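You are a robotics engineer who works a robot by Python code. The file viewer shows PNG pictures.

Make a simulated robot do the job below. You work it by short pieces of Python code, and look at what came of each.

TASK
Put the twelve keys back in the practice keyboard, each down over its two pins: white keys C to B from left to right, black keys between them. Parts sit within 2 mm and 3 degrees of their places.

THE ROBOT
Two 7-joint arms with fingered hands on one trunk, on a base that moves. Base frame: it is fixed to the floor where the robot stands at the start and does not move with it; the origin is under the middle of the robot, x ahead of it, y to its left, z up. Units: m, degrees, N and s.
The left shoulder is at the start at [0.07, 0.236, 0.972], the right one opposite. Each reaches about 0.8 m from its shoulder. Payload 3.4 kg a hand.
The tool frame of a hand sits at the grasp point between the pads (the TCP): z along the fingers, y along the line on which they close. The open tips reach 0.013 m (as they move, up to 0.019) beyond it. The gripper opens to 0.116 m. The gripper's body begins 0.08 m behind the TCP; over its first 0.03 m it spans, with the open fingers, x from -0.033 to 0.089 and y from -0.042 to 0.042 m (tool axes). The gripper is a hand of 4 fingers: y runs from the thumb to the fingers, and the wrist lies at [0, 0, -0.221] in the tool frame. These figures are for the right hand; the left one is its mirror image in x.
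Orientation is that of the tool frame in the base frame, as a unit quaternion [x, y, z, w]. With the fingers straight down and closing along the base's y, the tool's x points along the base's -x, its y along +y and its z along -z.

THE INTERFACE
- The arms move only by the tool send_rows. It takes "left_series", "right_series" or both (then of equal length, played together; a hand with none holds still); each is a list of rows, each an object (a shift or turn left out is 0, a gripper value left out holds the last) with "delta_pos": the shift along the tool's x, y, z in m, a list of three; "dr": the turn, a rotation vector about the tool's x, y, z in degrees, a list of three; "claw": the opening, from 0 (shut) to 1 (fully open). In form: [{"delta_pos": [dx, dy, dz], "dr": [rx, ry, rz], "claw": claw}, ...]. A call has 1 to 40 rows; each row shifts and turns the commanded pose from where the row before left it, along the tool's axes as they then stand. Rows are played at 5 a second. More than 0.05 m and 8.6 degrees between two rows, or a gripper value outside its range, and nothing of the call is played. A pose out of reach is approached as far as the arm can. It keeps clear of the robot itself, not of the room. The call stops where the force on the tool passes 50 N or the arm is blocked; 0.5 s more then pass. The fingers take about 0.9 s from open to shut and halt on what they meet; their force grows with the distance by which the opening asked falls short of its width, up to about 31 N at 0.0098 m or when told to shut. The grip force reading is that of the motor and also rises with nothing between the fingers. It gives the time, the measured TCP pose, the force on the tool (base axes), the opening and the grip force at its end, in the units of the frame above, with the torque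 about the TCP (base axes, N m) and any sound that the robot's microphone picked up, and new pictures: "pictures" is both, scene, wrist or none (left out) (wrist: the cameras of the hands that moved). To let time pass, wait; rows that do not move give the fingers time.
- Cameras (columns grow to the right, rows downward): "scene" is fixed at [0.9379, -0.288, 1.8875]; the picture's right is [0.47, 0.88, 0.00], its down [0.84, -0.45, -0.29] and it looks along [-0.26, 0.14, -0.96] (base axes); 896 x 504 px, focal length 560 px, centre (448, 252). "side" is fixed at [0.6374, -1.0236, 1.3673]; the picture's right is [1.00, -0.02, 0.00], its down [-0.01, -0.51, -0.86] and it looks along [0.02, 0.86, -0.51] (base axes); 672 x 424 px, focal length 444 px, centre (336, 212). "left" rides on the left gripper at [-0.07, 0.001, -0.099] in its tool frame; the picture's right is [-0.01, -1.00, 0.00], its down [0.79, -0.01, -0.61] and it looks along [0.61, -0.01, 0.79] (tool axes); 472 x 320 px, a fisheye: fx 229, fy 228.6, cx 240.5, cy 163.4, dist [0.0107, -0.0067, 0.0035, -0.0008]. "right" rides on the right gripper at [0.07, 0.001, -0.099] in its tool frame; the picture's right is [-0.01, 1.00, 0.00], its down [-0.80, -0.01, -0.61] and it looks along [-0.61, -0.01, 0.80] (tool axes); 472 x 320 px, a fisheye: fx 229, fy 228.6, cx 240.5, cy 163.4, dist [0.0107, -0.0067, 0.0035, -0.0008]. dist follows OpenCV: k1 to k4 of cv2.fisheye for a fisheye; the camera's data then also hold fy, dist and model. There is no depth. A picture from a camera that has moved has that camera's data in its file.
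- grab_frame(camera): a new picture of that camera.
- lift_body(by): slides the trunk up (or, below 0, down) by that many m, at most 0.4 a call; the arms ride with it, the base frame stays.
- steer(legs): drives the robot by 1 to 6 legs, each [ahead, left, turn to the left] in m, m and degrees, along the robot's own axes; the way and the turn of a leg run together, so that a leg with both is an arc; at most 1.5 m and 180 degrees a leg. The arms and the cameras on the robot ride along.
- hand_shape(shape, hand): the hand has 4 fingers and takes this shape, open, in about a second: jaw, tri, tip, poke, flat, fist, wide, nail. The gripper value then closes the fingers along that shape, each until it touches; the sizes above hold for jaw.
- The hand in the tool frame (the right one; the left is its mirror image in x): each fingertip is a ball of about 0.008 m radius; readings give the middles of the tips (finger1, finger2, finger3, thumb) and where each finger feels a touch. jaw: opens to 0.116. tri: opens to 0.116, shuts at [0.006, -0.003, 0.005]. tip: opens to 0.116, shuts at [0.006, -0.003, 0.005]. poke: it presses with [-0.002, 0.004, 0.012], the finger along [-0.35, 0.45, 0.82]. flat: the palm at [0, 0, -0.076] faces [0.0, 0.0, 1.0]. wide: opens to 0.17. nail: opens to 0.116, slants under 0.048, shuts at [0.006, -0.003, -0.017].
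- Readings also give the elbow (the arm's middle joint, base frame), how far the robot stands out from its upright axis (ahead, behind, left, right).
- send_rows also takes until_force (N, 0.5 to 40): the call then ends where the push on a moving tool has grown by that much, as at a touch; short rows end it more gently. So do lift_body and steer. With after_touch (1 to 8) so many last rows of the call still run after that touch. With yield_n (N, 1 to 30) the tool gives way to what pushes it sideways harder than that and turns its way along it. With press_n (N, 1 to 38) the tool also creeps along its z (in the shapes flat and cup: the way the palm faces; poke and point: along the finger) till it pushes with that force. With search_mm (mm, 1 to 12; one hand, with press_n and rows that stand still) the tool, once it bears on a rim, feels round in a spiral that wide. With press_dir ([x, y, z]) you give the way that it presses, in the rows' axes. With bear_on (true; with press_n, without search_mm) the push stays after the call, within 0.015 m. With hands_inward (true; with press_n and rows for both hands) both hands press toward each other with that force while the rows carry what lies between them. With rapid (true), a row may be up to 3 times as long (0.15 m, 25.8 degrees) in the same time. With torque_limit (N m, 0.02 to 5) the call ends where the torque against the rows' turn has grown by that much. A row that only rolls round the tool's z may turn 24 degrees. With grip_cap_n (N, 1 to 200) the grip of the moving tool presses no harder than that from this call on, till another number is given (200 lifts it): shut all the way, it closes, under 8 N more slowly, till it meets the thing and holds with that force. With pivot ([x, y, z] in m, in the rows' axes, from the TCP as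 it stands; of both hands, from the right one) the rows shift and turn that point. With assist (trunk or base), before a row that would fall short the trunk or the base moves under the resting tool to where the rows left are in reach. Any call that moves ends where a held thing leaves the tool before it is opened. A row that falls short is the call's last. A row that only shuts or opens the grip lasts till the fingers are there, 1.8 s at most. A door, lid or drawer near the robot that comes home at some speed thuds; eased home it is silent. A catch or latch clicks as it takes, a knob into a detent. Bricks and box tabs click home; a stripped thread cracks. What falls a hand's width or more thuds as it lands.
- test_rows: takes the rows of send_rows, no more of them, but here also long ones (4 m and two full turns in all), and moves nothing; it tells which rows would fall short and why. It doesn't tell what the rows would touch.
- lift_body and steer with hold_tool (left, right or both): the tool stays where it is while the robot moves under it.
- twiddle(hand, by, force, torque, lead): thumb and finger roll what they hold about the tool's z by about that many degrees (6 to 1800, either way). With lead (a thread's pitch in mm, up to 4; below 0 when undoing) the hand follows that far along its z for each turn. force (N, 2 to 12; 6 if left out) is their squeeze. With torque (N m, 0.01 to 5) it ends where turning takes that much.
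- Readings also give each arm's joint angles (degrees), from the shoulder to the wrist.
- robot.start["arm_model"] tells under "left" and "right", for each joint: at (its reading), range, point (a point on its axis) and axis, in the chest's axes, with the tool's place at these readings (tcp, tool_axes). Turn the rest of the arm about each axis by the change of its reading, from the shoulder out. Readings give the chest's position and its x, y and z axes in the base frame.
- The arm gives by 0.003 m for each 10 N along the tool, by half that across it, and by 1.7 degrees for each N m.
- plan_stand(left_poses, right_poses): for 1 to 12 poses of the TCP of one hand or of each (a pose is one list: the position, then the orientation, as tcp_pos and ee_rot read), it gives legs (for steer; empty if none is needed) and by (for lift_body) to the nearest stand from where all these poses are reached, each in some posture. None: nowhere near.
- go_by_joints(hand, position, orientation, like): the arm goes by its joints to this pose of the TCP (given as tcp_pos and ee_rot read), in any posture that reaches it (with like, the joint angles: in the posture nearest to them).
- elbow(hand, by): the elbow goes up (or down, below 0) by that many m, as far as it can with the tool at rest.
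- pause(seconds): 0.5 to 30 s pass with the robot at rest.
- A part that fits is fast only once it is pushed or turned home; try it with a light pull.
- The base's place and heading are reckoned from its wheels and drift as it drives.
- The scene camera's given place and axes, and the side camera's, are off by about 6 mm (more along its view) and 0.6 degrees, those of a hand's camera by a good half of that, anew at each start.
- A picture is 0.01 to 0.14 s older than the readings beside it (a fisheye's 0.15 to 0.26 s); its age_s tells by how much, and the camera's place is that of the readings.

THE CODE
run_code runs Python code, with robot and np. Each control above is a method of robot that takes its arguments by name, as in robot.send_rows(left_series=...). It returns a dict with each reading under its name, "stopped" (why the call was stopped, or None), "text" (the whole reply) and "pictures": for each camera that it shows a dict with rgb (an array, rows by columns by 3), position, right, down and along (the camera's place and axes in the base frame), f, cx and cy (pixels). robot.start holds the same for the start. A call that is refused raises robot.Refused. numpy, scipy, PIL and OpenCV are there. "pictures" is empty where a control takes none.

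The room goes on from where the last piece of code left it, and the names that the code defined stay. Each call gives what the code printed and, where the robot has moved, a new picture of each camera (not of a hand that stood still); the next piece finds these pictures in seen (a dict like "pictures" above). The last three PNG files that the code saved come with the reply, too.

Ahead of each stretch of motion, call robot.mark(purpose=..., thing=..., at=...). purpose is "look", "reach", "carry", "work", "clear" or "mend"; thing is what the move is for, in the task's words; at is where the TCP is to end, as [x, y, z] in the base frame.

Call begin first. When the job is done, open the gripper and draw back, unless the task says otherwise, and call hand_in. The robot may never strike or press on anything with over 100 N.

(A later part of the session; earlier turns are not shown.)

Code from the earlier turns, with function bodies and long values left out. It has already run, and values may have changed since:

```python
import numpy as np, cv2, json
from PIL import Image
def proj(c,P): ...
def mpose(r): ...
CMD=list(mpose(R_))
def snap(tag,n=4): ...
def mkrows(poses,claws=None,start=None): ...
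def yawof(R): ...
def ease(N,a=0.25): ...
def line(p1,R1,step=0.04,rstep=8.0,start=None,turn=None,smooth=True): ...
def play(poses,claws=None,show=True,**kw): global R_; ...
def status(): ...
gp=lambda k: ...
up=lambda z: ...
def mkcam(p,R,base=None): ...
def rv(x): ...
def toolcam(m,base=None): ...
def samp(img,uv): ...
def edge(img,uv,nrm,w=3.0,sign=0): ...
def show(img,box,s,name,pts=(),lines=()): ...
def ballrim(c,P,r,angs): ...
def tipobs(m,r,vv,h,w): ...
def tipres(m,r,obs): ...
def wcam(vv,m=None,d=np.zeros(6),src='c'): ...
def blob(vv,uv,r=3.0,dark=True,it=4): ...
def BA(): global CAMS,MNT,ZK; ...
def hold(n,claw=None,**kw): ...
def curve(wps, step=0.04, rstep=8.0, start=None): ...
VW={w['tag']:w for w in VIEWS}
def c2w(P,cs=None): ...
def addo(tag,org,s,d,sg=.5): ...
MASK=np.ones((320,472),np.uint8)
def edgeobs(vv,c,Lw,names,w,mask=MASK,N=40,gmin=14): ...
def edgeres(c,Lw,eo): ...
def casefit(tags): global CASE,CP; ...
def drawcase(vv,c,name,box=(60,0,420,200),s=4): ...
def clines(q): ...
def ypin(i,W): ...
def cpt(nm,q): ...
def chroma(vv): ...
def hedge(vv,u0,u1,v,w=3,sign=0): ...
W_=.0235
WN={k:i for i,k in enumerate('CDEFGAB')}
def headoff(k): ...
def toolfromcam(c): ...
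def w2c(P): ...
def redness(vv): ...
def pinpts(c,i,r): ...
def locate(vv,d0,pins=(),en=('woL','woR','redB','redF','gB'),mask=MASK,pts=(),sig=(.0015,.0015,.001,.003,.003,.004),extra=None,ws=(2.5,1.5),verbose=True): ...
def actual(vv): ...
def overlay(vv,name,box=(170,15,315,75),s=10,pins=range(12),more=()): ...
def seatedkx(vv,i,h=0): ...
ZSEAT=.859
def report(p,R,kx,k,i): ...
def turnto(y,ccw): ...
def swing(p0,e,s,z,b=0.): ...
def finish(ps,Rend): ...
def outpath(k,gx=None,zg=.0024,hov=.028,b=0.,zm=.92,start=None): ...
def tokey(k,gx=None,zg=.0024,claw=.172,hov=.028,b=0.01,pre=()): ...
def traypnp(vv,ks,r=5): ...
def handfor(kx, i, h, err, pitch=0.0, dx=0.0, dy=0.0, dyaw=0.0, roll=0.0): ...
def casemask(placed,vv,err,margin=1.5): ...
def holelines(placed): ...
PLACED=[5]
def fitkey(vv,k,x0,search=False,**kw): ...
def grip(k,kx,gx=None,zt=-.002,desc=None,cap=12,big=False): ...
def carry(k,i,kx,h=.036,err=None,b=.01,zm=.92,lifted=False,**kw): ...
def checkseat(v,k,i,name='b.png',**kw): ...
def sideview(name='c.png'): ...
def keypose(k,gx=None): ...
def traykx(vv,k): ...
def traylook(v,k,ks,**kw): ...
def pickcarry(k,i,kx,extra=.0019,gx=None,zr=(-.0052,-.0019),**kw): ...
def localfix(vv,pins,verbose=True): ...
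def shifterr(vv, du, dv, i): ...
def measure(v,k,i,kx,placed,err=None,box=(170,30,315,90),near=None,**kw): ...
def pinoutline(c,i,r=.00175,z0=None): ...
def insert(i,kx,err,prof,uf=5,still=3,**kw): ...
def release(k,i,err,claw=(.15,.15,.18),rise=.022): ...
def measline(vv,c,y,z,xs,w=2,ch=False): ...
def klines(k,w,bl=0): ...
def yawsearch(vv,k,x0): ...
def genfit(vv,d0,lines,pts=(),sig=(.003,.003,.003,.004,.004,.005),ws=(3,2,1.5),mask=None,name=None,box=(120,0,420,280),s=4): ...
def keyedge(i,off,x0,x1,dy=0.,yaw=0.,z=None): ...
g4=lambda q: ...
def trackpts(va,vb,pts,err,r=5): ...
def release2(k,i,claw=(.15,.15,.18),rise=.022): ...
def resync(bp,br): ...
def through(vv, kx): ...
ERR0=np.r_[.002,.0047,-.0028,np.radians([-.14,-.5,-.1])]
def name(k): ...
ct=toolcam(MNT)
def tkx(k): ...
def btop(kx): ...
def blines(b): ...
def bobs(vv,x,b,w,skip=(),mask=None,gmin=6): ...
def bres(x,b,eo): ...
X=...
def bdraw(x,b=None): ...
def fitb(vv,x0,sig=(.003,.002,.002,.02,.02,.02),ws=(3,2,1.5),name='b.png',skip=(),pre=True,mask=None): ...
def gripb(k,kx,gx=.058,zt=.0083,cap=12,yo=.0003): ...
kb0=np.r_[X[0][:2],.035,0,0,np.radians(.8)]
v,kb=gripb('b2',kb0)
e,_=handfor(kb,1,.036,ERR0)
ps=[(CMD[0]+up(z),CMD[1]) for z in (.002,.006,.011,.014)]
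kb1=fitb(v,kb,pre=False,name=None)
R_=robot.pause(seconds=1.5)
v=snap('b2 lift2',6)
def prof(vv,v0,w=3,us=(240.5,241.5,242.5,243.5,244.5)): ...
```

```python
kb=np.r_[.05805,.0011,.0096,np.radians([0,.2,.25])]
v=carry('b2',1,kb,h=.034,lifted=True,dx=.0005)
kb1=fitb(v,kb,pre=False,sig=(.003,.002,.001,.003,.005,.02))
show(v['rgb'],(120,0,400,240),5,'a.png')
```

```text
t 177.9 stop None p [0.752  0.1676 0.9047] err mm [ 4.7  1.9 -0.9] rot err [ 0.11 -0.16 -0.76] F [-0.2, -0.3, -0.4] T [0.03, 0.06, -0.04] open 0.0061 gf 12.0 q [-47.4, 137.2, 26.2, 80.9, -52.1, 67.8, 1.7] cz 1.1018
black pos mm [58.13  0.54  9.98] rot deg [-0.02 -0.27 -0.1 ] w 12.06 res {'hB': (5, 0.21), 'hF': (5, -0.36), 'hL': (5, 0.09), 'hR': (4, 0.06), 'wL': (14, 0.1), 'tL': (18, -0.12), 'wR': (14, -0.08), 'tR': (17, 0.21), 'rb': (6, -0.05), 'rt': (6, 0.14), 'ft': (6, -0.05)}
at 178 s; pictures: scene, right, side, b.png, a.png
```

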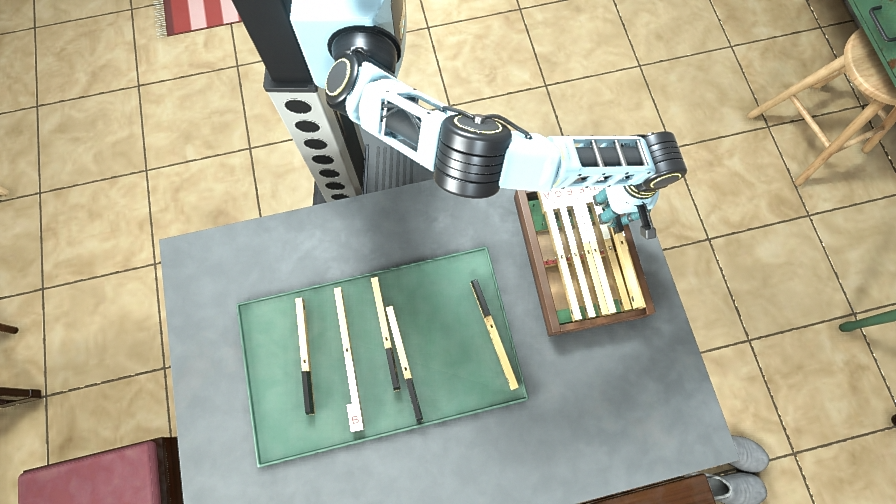

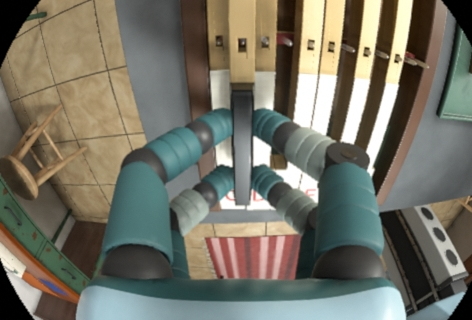

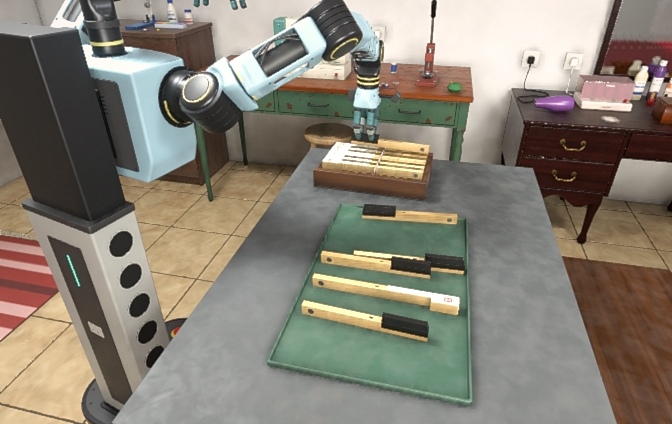

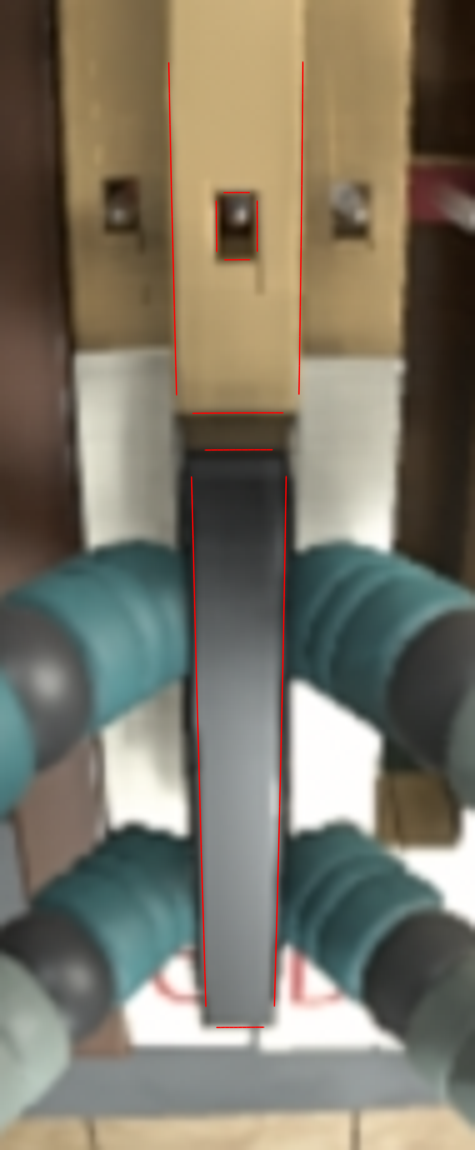

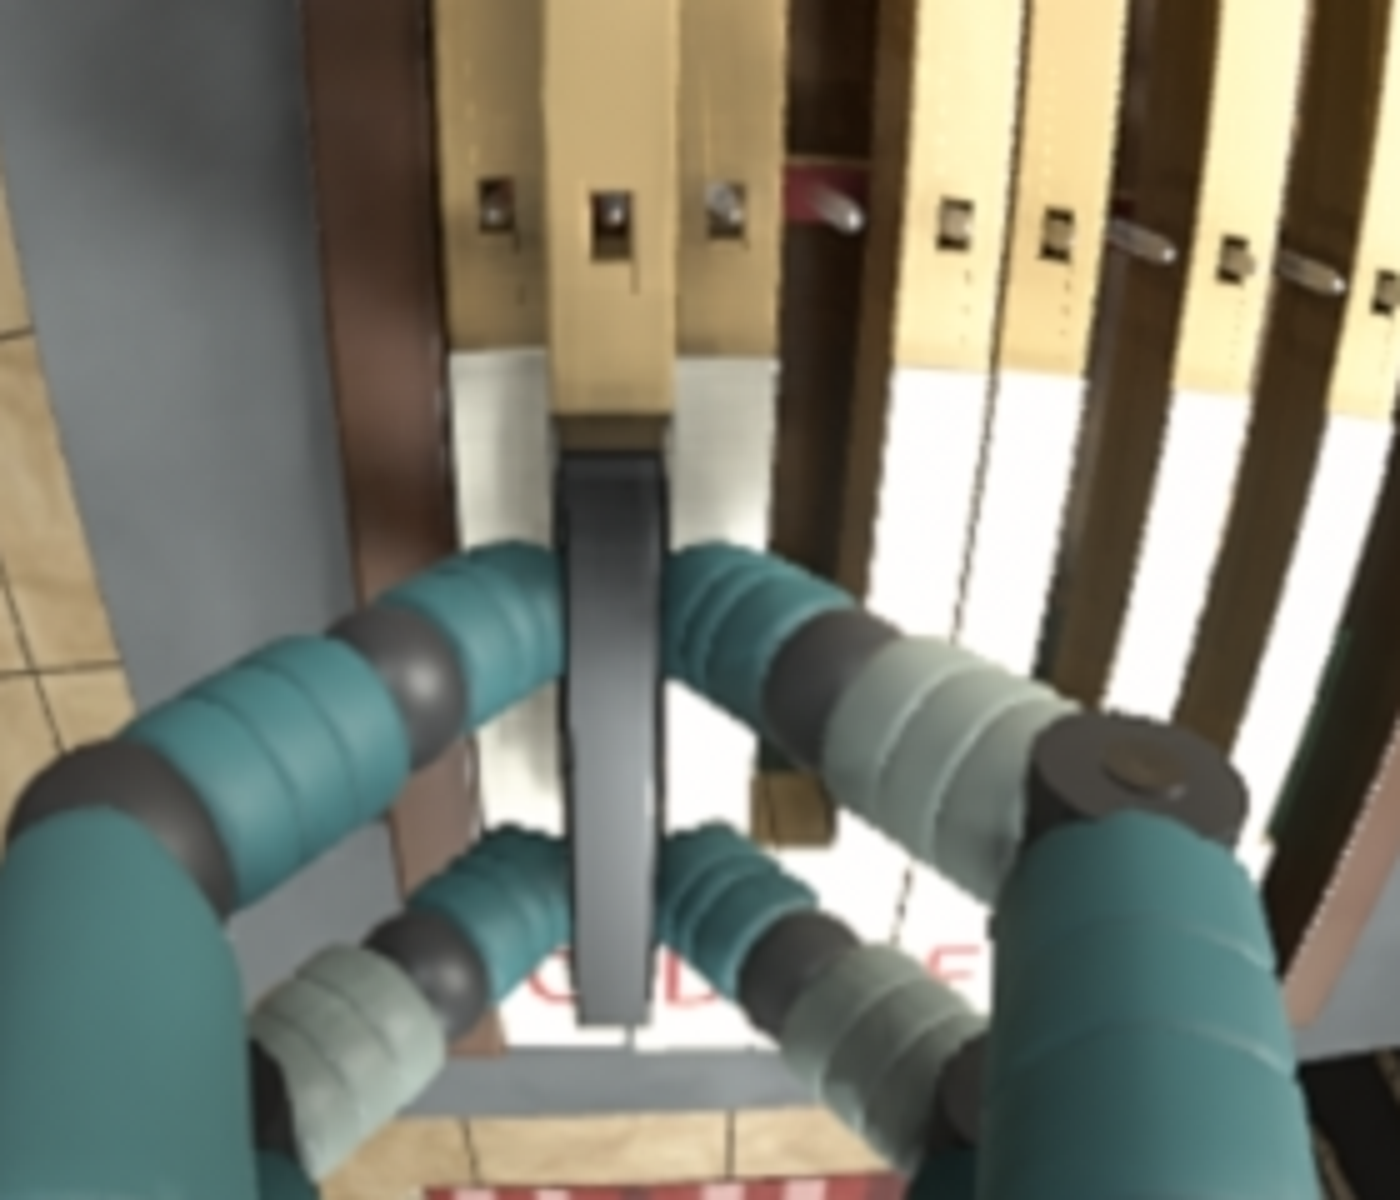

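```python
WI={0:'C',2:'D',4:'E',5:'F',7:'G',9:'A',11:'B'}
KOFF={i:(0.,0.) for i in WI}; KOFF[2]=(.0003,-.1); KOFF[9]=(.00035,-.15)
def zs(x): return ZSEAT+.0012+.008*x
def whitelines(near,dist=5):
    L={}
    for i,k in WI.items():
        if i not in PLACED or abs(i-near)>dist: continue
        dy,yw=KOFF[i]; w=.0131 if i<5 else .0123; P=lambda x,o,dz=0:[x,ypin(i,W_)+dy+o-np.radians(yw)*x,zs(x)+dz]
        for s,nm in((1,'L'),(-1,'R')):
            if (i,s) in((4,-1),(5,1)) or (i-s) in PLACED: continue
            L[k+'w'+nm]=(P(.03,s*w/2),P(-.016,s*w/2),'r',12); L[k+'t'+nm]=(P(-.022,s*(w/2+.0002),.0015),P(-.095,s*(w/2+.0003),.0015),'r',14)
        L[k+'c']=(P(-.019,.004,.0008),P(-.019,-.004,.0008),'r',4)
        if abs(i-near)<=3:
            L[k+'hB']=(P(.0033,.001),P(.0033,-.001),'r',2); L[k+'hF']=(P(-.0033,.001),P(-.0033,-.001),'r',2)
        yc=(3-WN[k])*W_; L[k+'f']=([-.1483,yc+.009,zs(-.148)+.0015],[-.1483,yc-.009,zs(-.148)+.0015],'r',4)
    if near<5: L['woL']=([-.12,.0991,.8504],[.04,.0991,.8504],'c',24)
    if near>6: L['woR']=([-.12,-.1,.8504],[.04,-.1,.8504],'c',24)
    return L
def keymask(vv,kx,err,extra=1.5):
    m=MASK.copy(); Rk=rv(kx[3:]); c=wcam(vv,None,err)
    for x0 in np.arange(-.097,.05,.007):
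        P=np.array([[x,y,z] for x in(x0,x0+.007) for y in(-.007,.007) for z in(-.013 if x0<-.02 else 0,.02)])@Rk.T+kx[:3]
        cv2.fillConvexPoly(m,cv2.convexHull(np.round(proj(ct,P)).astype(np.int32)),0)
    for i in PLACED:
        if i in WI: continue
        for x0 in np.arange(-.097,-.02,.006):
            P=c2w([[x,ypin(i,W_)+y,z] for x in(x0,x0+.006) for y in(-.007,.007) for z in(ZSEAT,ZSEAT+.015)])
            cv2.fillConvexPoly(m,cv2.convexHull(np.round(proj(c,P)).astype(np.int32)),0)
    return m
def locb(vv,i,kx,err,name='a.png',ws=(4,2.5,1.5),box=(170,10,370,230),s=6):
    return genfit(vv,err,whitelines(i),mask=keymask(vv,kx,err),name=name,box=box,s=s,ws=ws,sig=(.004,.004,.003,.004,.004,.01))
E=locb(v,1,kb1,np.r_[.002,.004,-.0028,np.radians([.1,-.5,-.6])])
report(*actual(v),kb1,'b2',1)
show(keymask(v,kb1,E)[...,None].astype(np.uint8).clip(0,1)*v['rgb'],(150,0,400,240),4,'b.png')
```

```text
fit b2 hover [ 3.46  4.18 -3.32] [-0.12 -0.47 -0.35] {'CwL': (10, 0.38), 'CtL': (6, 0.56), 'Cc': (2, 1.21), 'ChB': (2, 1.02), 'ChF': (2, 0.37), 'DwR': (10, -0.04), 'DtR': (7, 0.36), 'Dc': (2, -0.29), 'DhB': (1, -0.03), 'EwL': (11, -0.19), 'EtL': (7, -0.1), 'Ec': (4, -0.99), 'EhB': (2, -0.38), 'EhF': (2, -0.38), 'FwR': (12, 0.06), 'FtR': (7, -0.16), 'Fc': (4, 0.29), 'woL': (15, 0.45)} []
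b2 vs seat (back,left,up) mm: hole [ 1.93  0.27 33.05]  front slot [ 1.93  0.13 33.75]  rot (roll,pitch,yaw) [-0.01 -0.5  -0.1 ]
at 178 s; pictures: a.png, b.png
```

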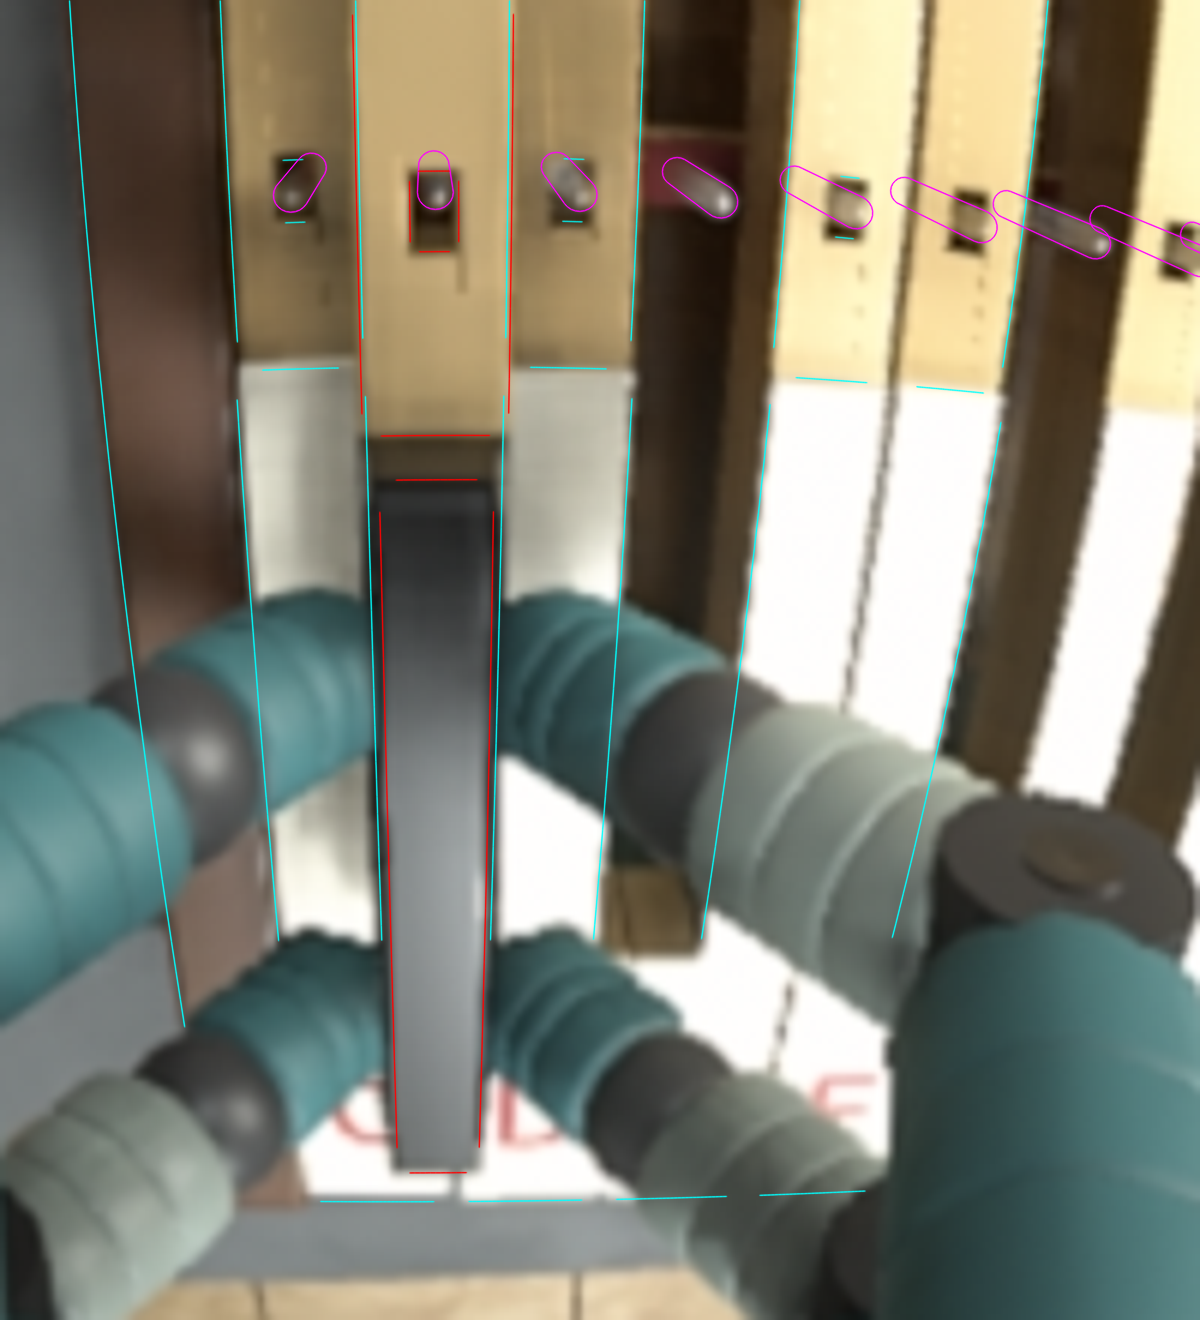

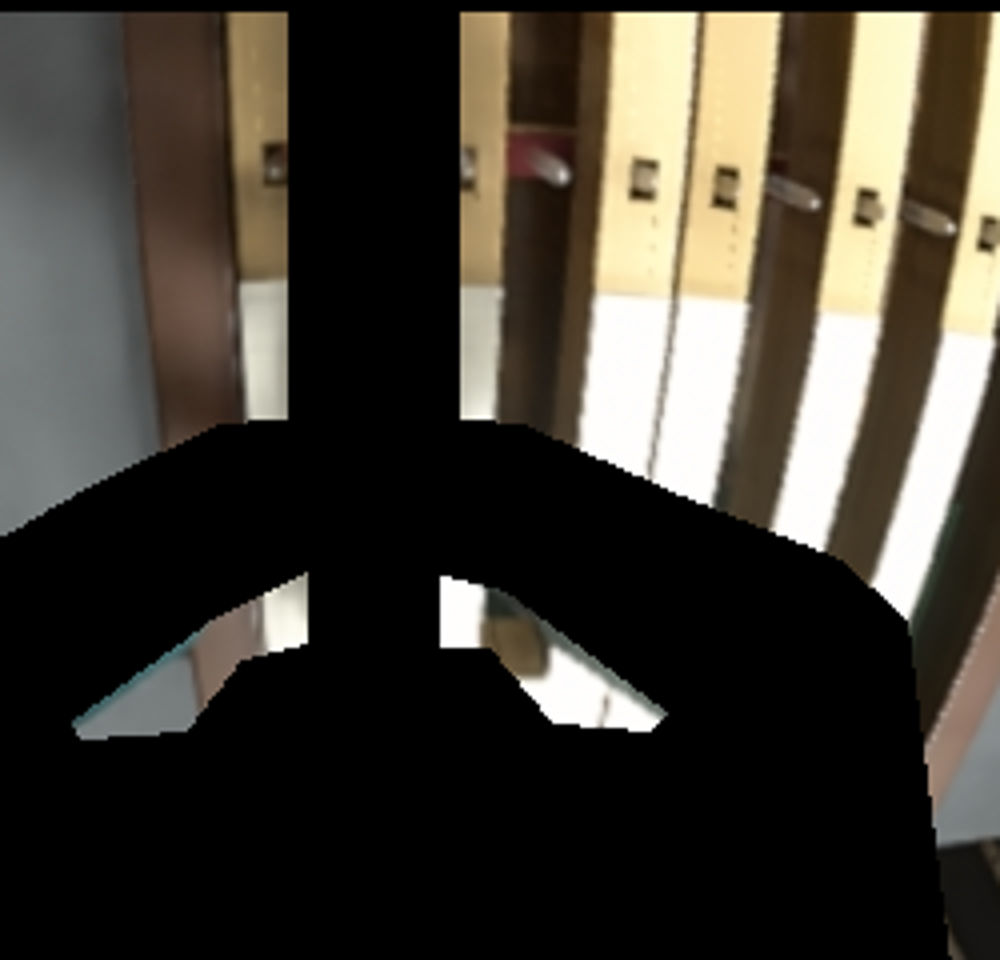

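```python
def through(vv,i,name='b.png',box=(205,20,280,62),s=14):
    c=wcam(vv,None,vv['err']); kx=vv['key']; Rk=rv(kx[3:])
    Q=np.array([[.0033,.0019,.02],[.0033,-.0019,.02],[-.0033,-.0019,.02],[-.0033,.0019,.02],[.0033,.0019,.02]])@Rk.T+kx[:3]
    L=[(np.r_[o,o[:1]],(0,255,255)) for o in [pinoutline(c,j) for j in range(12)]]+vv.get('klines',[])+[(proj(ct,Q),(255,255,0))]
    img=(255*(np.clip(vv['f32'],0,255)/255)**.7).astype(np.uint8)
    Image.fromarray(np.vstack([show(img,box,s,None,lines=L),show(img,box,s,None)])).save(name)
def measb(v,i,kx,err,pic=True):
    kx=fitb(v,kx,pre=False,sig=(.003,.002,.001,.003,.005,.02),name=None); err=locb(v,i,kx,err,name='a.png' if pic else None,ws=(3,2,1.5),s=5); report(*actual(v),kx,'b1',i); through(v,i); return kx,err
kb1[3]=0
insert(1,kb1,E,[(.0325,-.3,0),(.0305,0,0),(.029,.3,0),(.0285,.3,0)],dx=.0007,dy=0,still=4)
v=snap('b2 near',8); VW[v['tag']]=v; kb2,E2=measb(v,1,kb1,E)
```

```text
t 179.7 stop None p [0.7522 0.1682 0.8996] err mm [ 6.5  2.2 -0.6] rot err [-0.06  0.09 -0.54] F [-0.1, 0.7, 0.0] T [0.02, 0.04, -0.01] open 0.0061 gf 12.0 q [-47.7, 137.6, 25.9, 81.4, -52.5, 67.2, 2.4] cz 1.1018
mean F [0.17, -0.31, -0.36] touch [[0.0191, 0.0055, 0.0038], [-0.0198, 0.0055, 0.0046], [-0.0191, -0.0046, 0.0044], [0.0193, -0.0042, 0.0047]]
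black pos mm [58.11  0.57 10.15] rot deg [-0.02 -0.4  -0.12] w 12.03 res {'hB': (5, 0.28), 'hF': (5, -0.42), 'hL': (5, 0.18), 'hR': (5, 0.24), 'wL': (13, 0.23), 'tL': (18, -0.2), 'wR': (14, -0.11), 'tR': (18, 0.43), 'rb': (6, -0.04), 'rt': (6, 0.09), 'ft': (6, -0.0)}
fit b2 near [ 3.66  3.57 -2.79] [-0.38 -0.44 -0.23] {'CwL': (10, 0.36), 'CtL': (7, 0.74), 'Cc': (3, 0.82), 'ChB': (2, 0.89), 'ChF': (2, 0.38), 'DwR': (10, -0.04), 'DtR': (6, 0.28), 'Dc': (2, 0.14), 'DhB': (1, -0.21), 'DhF': (1, -0.71), 'EwL': (11, -0.21), 'EtL': (7, 0.08), 'Ec': (4, -0.19), 'EhB': (2, -0.41), 'EhF': (2, -0.31), 'FwR': (12, 0.06), 'FtR': (7, -0.16), 'Fc': (4, -0.33), 'woL': (15, 0.54)} []
b1 vs seat (back,left,up) mm: hole [ 1.1  -0.58 28.91]  front slot [ 1.1  -0.78 28.6 ]  rot (roll,pitch,yaw) [-0.28  0.22 -0.14]
at 180 s; pictures: scene, right, side, a.png, b.png
```

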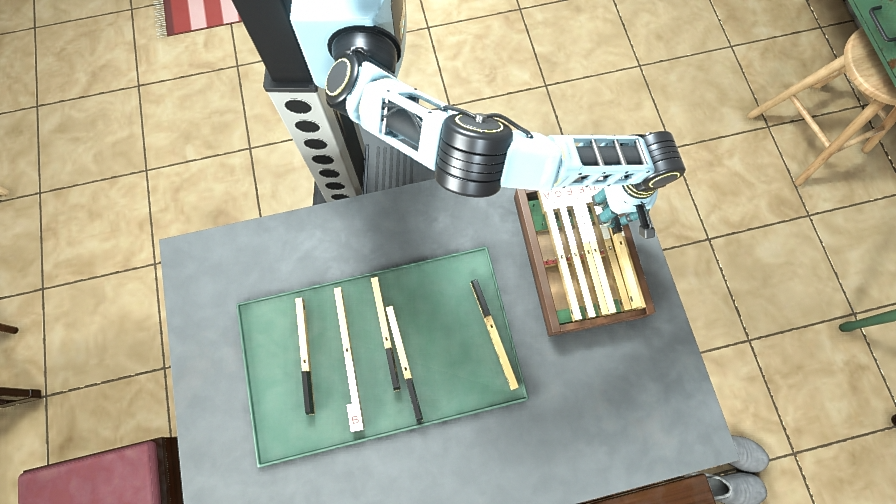

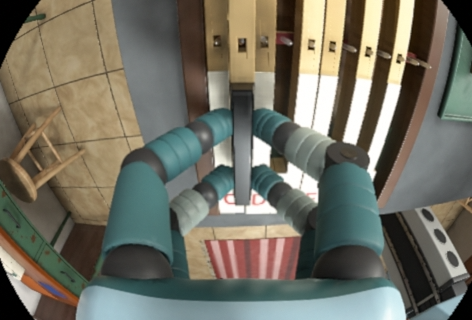

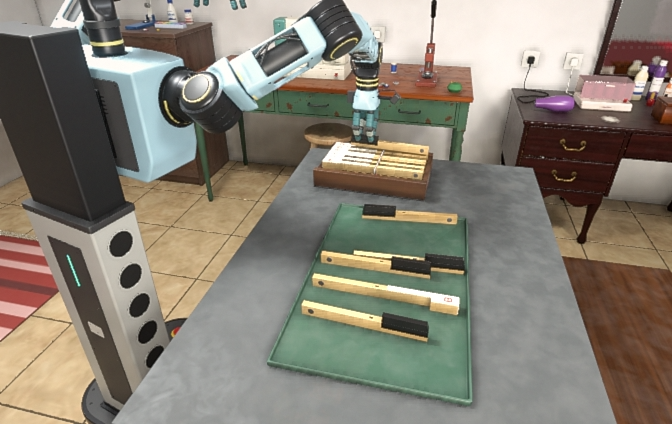

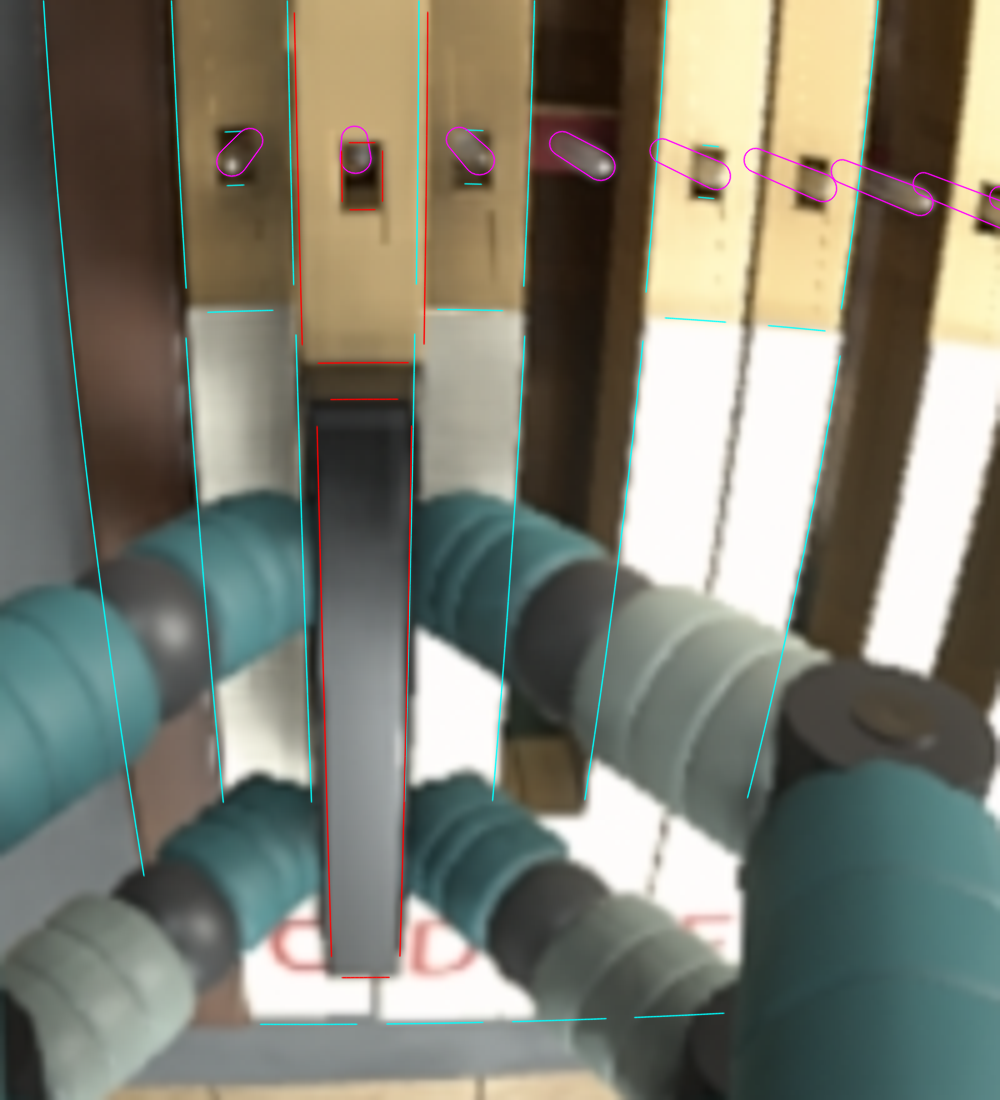

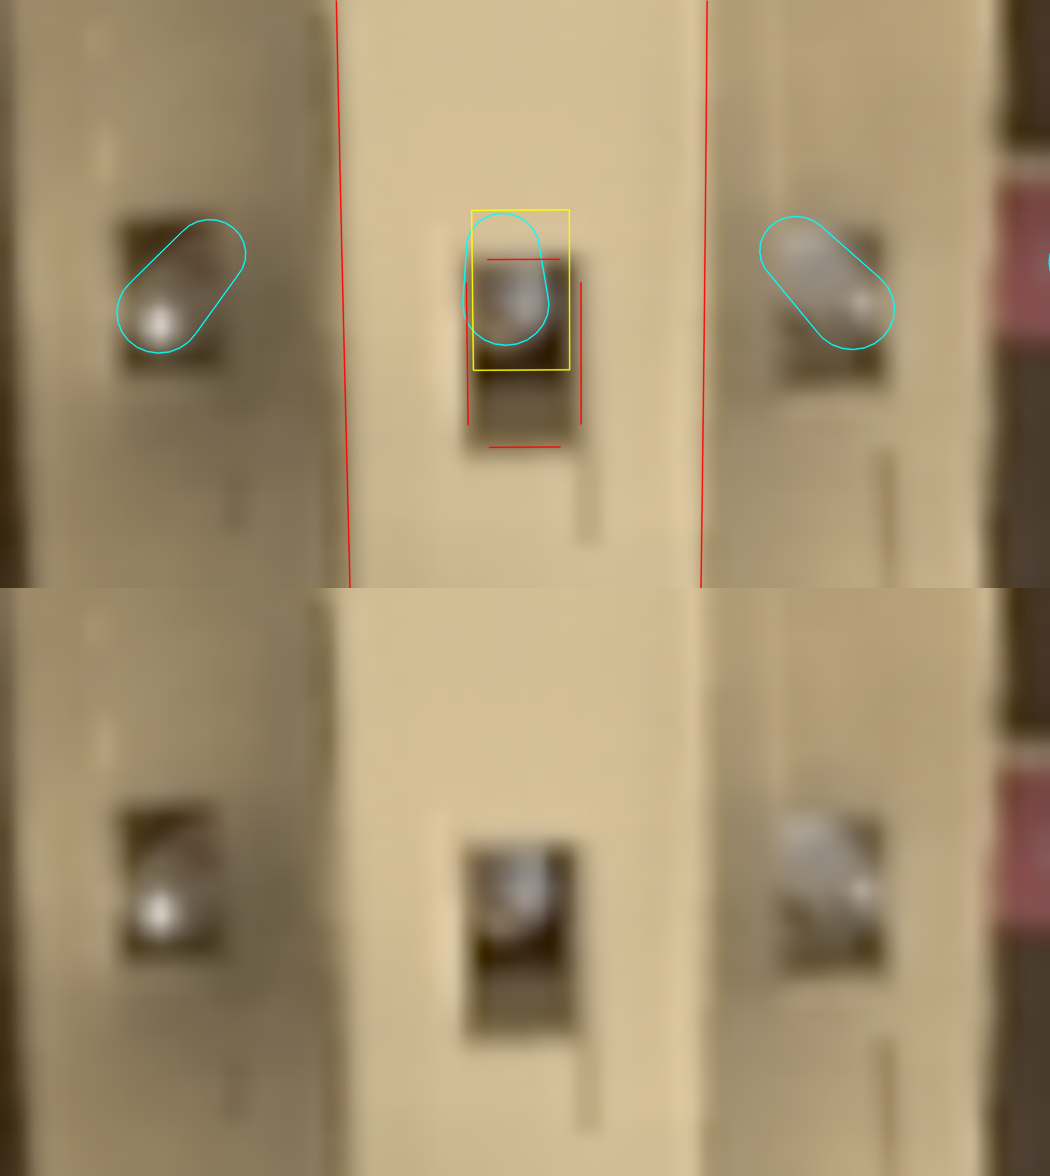

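```python
kb2[3]=0
ps=[handfor(kb2,1,h,E2,pitch=pt,dyaw=-.05,dx=.0008,dy=-.0002,roll=-.25) for h,pt in [(.028,.2),(.0265,.2),(.0245,.2),(.022,.3),(.0195,.4),(.016,.6),(.012,.8),(.0095,.9),(.0075,.9),(.0065,.9)]]
play(ps+[ps[-1]]*4,until_force=5); print(R_.get('right_mean force'),R_.get('right_touch'))
v=snap('b2 in',8); VW[v['tag']]=v; kb3,E3=measb(v,1,kb2,E2)
```

```text
t 182.7 stop None p [0.7502 0.1693 0.8779] err mm [4.8 2.7 0.8] rot err [ 0.01 -0.05 -0.45] F [-0.1, -1.6, 0.4] T [-0.01, 0.05, -0.03] open 0.0061 gf 11.8 q [-50.1, 138.4, 25.2, 82.0, -53.5, 63.8, 3.6] cz 1.1018
[-0.12, -0.99, -0.26] [[0.0195, 0.0062, 0.0038], [-0.0198, 0.0061, 0.0055], [-0.0195, -0.0051, 0.0039], [0.0193, -0.005, 0.0051]]
black pos mm [58.05  0.81 10.18] rot deg [-0.09 -0.39  0.27] w 12.26 res {'hB': (5, 0.34), 'hF': (5, -0.4), 'hL': (5, 0.56), 'hR': (5, -0.25), 'wL': (14, 0.2), 'tL': (13, -0.25), 'wR': (14, -0.0), 'tR': (21, 0.08), 'rb': (6, -0.03), 'rt': (5, 0.04), 'ft': (6, 0.03)}
fit b2 in [ 3.02  4.49 -1.7 ] [-0.48 -0.46 -0.1 ] {'CwL': (10, 0.37), 'CtL': (4, 0.49), 'Cc': (3, 1.39), 'ChB': (2, 0.93), 'ChF': (2, 0.47), 'DwR': (10, -0.09), 'DtR': (4, -0.08), 'Dc': (3, -0.15), 'DhB': (2, -0.53), 'DhF': (2, -0.88), 'EwL': (10, -0.18), 'EtL': (7, 0.21), 'Ec': (4, -0.37), 'EhB': (2, -0.44), 'EhF': (2, -0.49), 'FwR': (11, 0.12), 'FtR': (6, -0.06), 'Fc': (4, 0.38), 'woL': (14, 0.36)} []
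b1 vs seat (back,left,up) mm: hole [0.06 0.23 7.59]  front slot [0.07 0.54 6.25]  rot (roll,pitch,yaw) [-0.42  0.96  0.22]
at 183 s; pictures: scene, right, side, a.png, b.png
```

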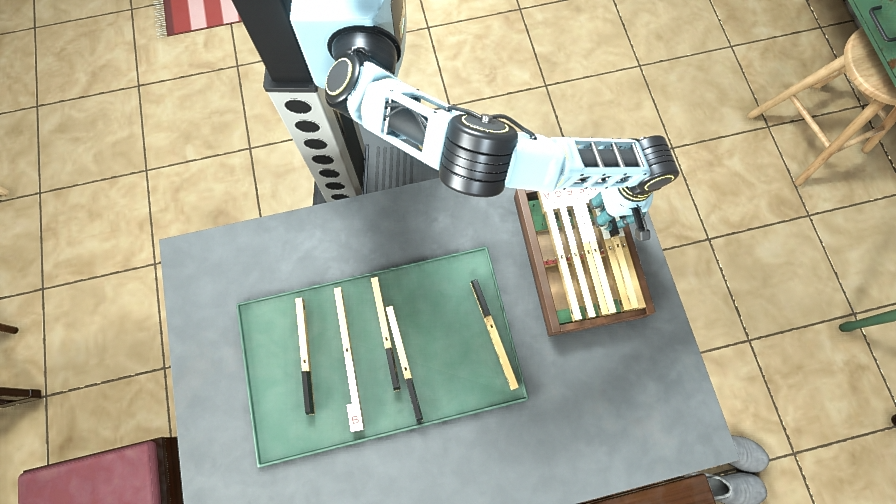

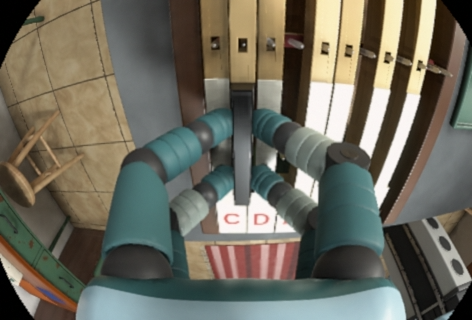

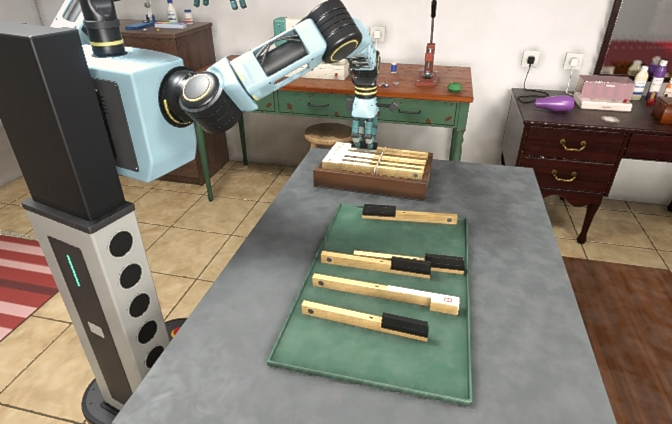

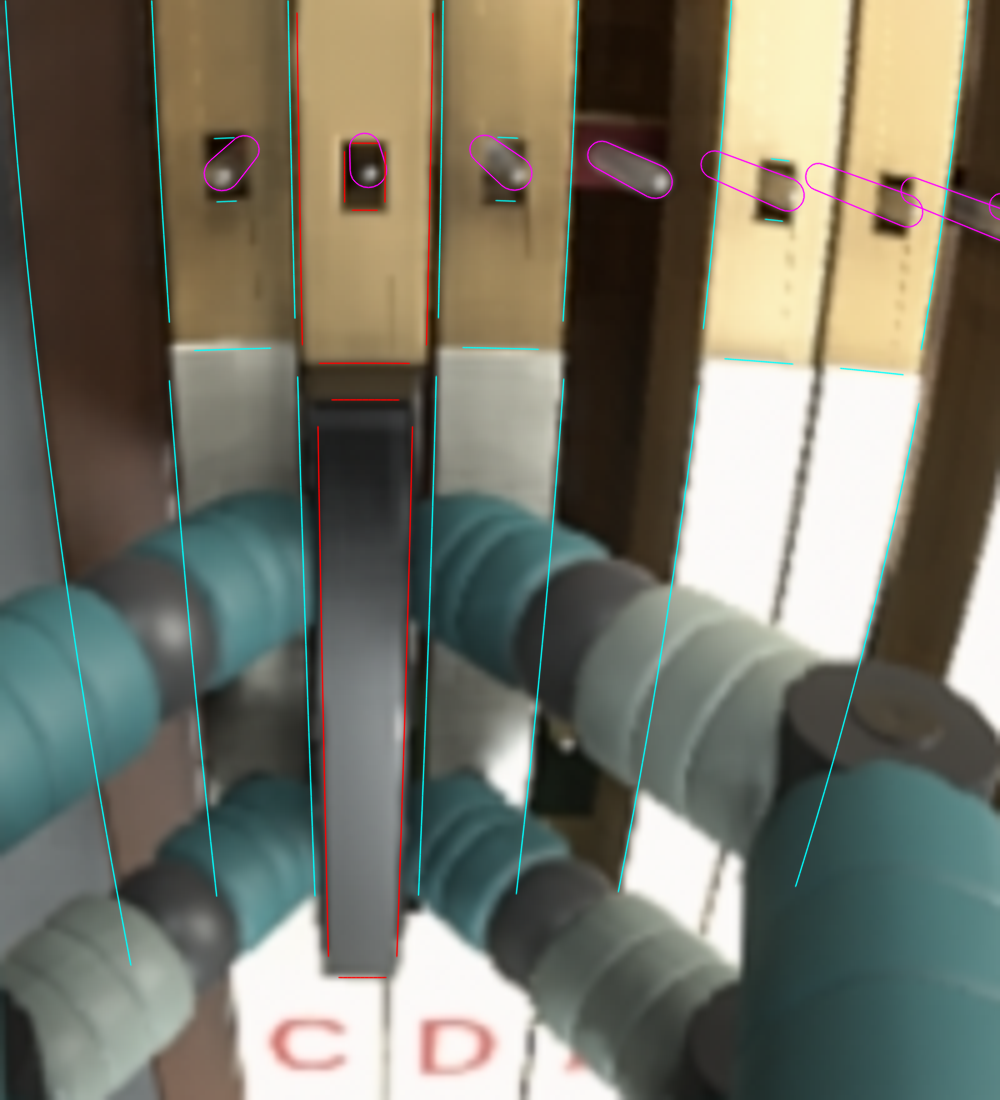

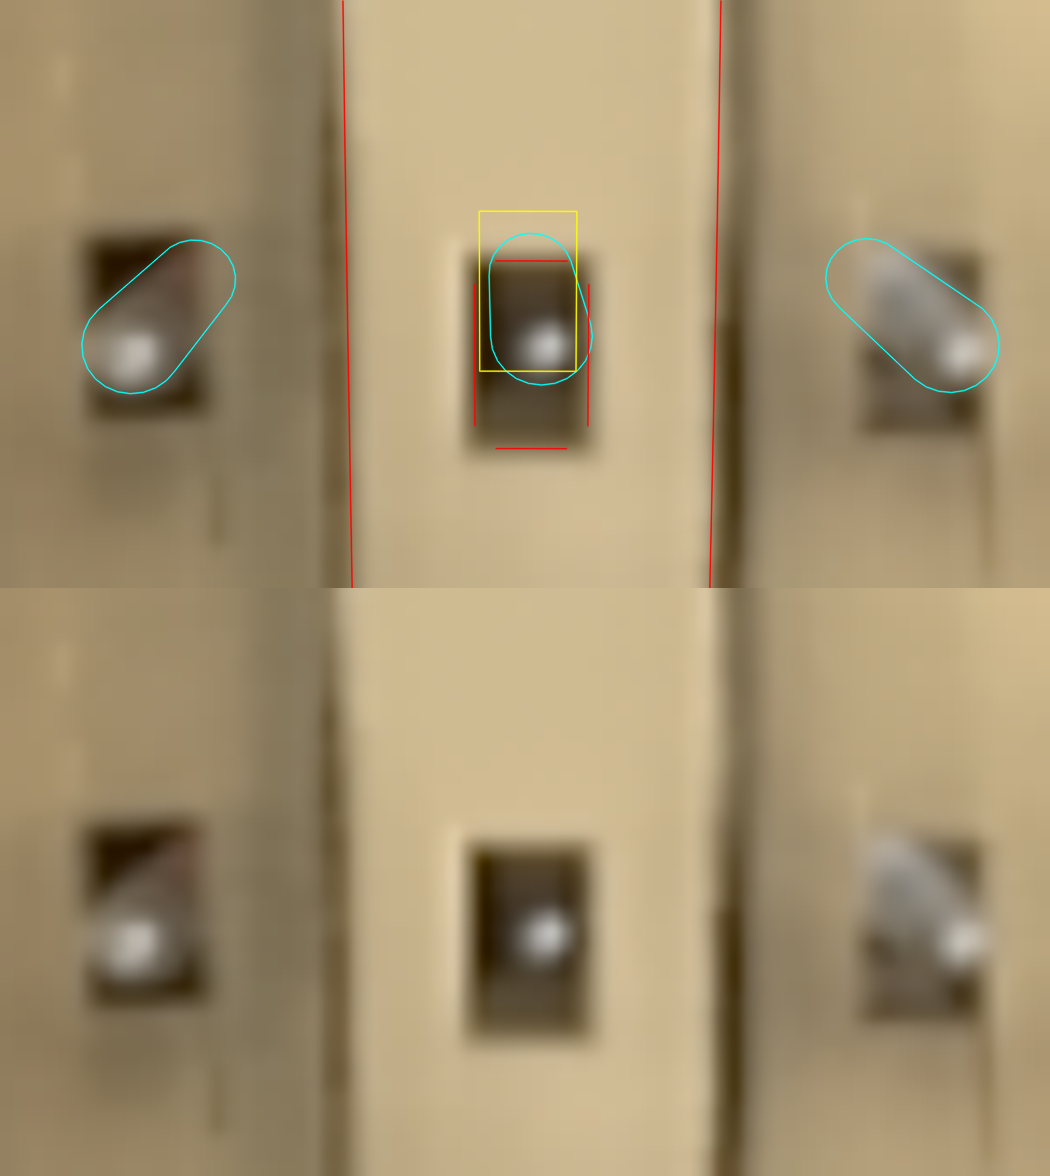

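```python
ps=[handfor(kb3,1,h,E3,pitch=1.0,dyaw=.2,dx=.0001,dy=-.0001,roll=-.4) for h in (.0068,.0062,.0062)]
play(ps,until_force=5)
v=release2('b2',1,claw=(.11,.11,.15))
def checkb(v,i,err):
    vv=v; vv['err']=err; kx=seatedkx(v,i,.001); PLACED.remove(i)
    err=genfit(vv,err,whitelines(i),mask=keymask(vv,kx,err),ws=(3,2,1.5),sig=(.004,.004,.003,.004,.004,.01)); PLACED.append(i)
    kx=fitb(v,seatedkx(v,i,.001),pre=False,sig=(.003,.002,.004,.005,.04,.02),name=None,skip=('wL','wR')); report(*actual(v),kx,'b1',i)
    show(v['rgb'],(170,10,330,230),6,'a.png',lines=v['klines']); return err
E4=checkb(v,1,E3); sideview()
```

```text
t 183.5 stop None p [0.7496 0.1676 0.8769] err mm [4.2 1.5 1.2] rot err [ 0.01 -0.01 -0.47] F [-0.7, -1.2, -0.5] T [0.02, 0.06, -0.03] open 0.0062 gf 12.4 q [-50.2, 138.4, 25.2, 82.0, -53.5, 63.7, 3.5] cz 1.1019
t 186.1 stop None p [0.75   0.1671 0.8957] err mm [ 4.6  1.  -2. ] rot err [ 0.08 -0.24 -0.69] F [0.5, 0.3, 0.4] T [-0.03, 0.01, -0.01] open 0.0165 gf 0.1 q [-47.7, 138.0, 25.4, 82.0, -52.7, 66.2, 2.9] cz 1.1018
[] None
fit b2 rel [ 3.17  4.31 -3.1 ] [-0.59 -0.47 -0.13] {'CwL': (10, 0.28), 'CtL': (6, 0.77), 'Cc': (3, 0.99), 'ChB': (2, 0.8), 'ChF': (2, 0.55), 'DwR': (10, 0.06), 'DtR': (6, -0.07), 'Dc': (2, -0.26), 'DhB': (1, -0.61), 'DhF': (1, -0.81), 'EwL': (10, -0.28), 'EtL': (8, 0.07), 'Ec': (4, -0.87), 'EhB': (2, -0.26), 'EhF': (2, -0.31), 'FwR': (11, 0.09), 'FtR': (7, 0.01), 'Fc': (4, 0.26), 'woL': (14, 0.41)} []
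black pos mm [57.84  0.73 30.9 ] rot deg [0.41 2.41 0.05] w 12.55 res {'hB': (5, -0.11), 'hF': (5, -0.21), 'hL': (5, 0.26), 'hR': (5, -0.25), 'tL': (20, -0.23), 'tR': (24, 0.22), 'rb': (6, 0.36), 'rt': (6, -0.02), 'ft': (6, -0.0)}
b1 vs seat (back,left,up) mm: hole [ 1.15 -0.27  5.33]  front slot [ 1.26 -0.29  1.08]  rot (roll,pitch,yaw) [-0.01  3.04 -0.01]
at 186 s; pictures: scene, right, side, a.png, c.png
```

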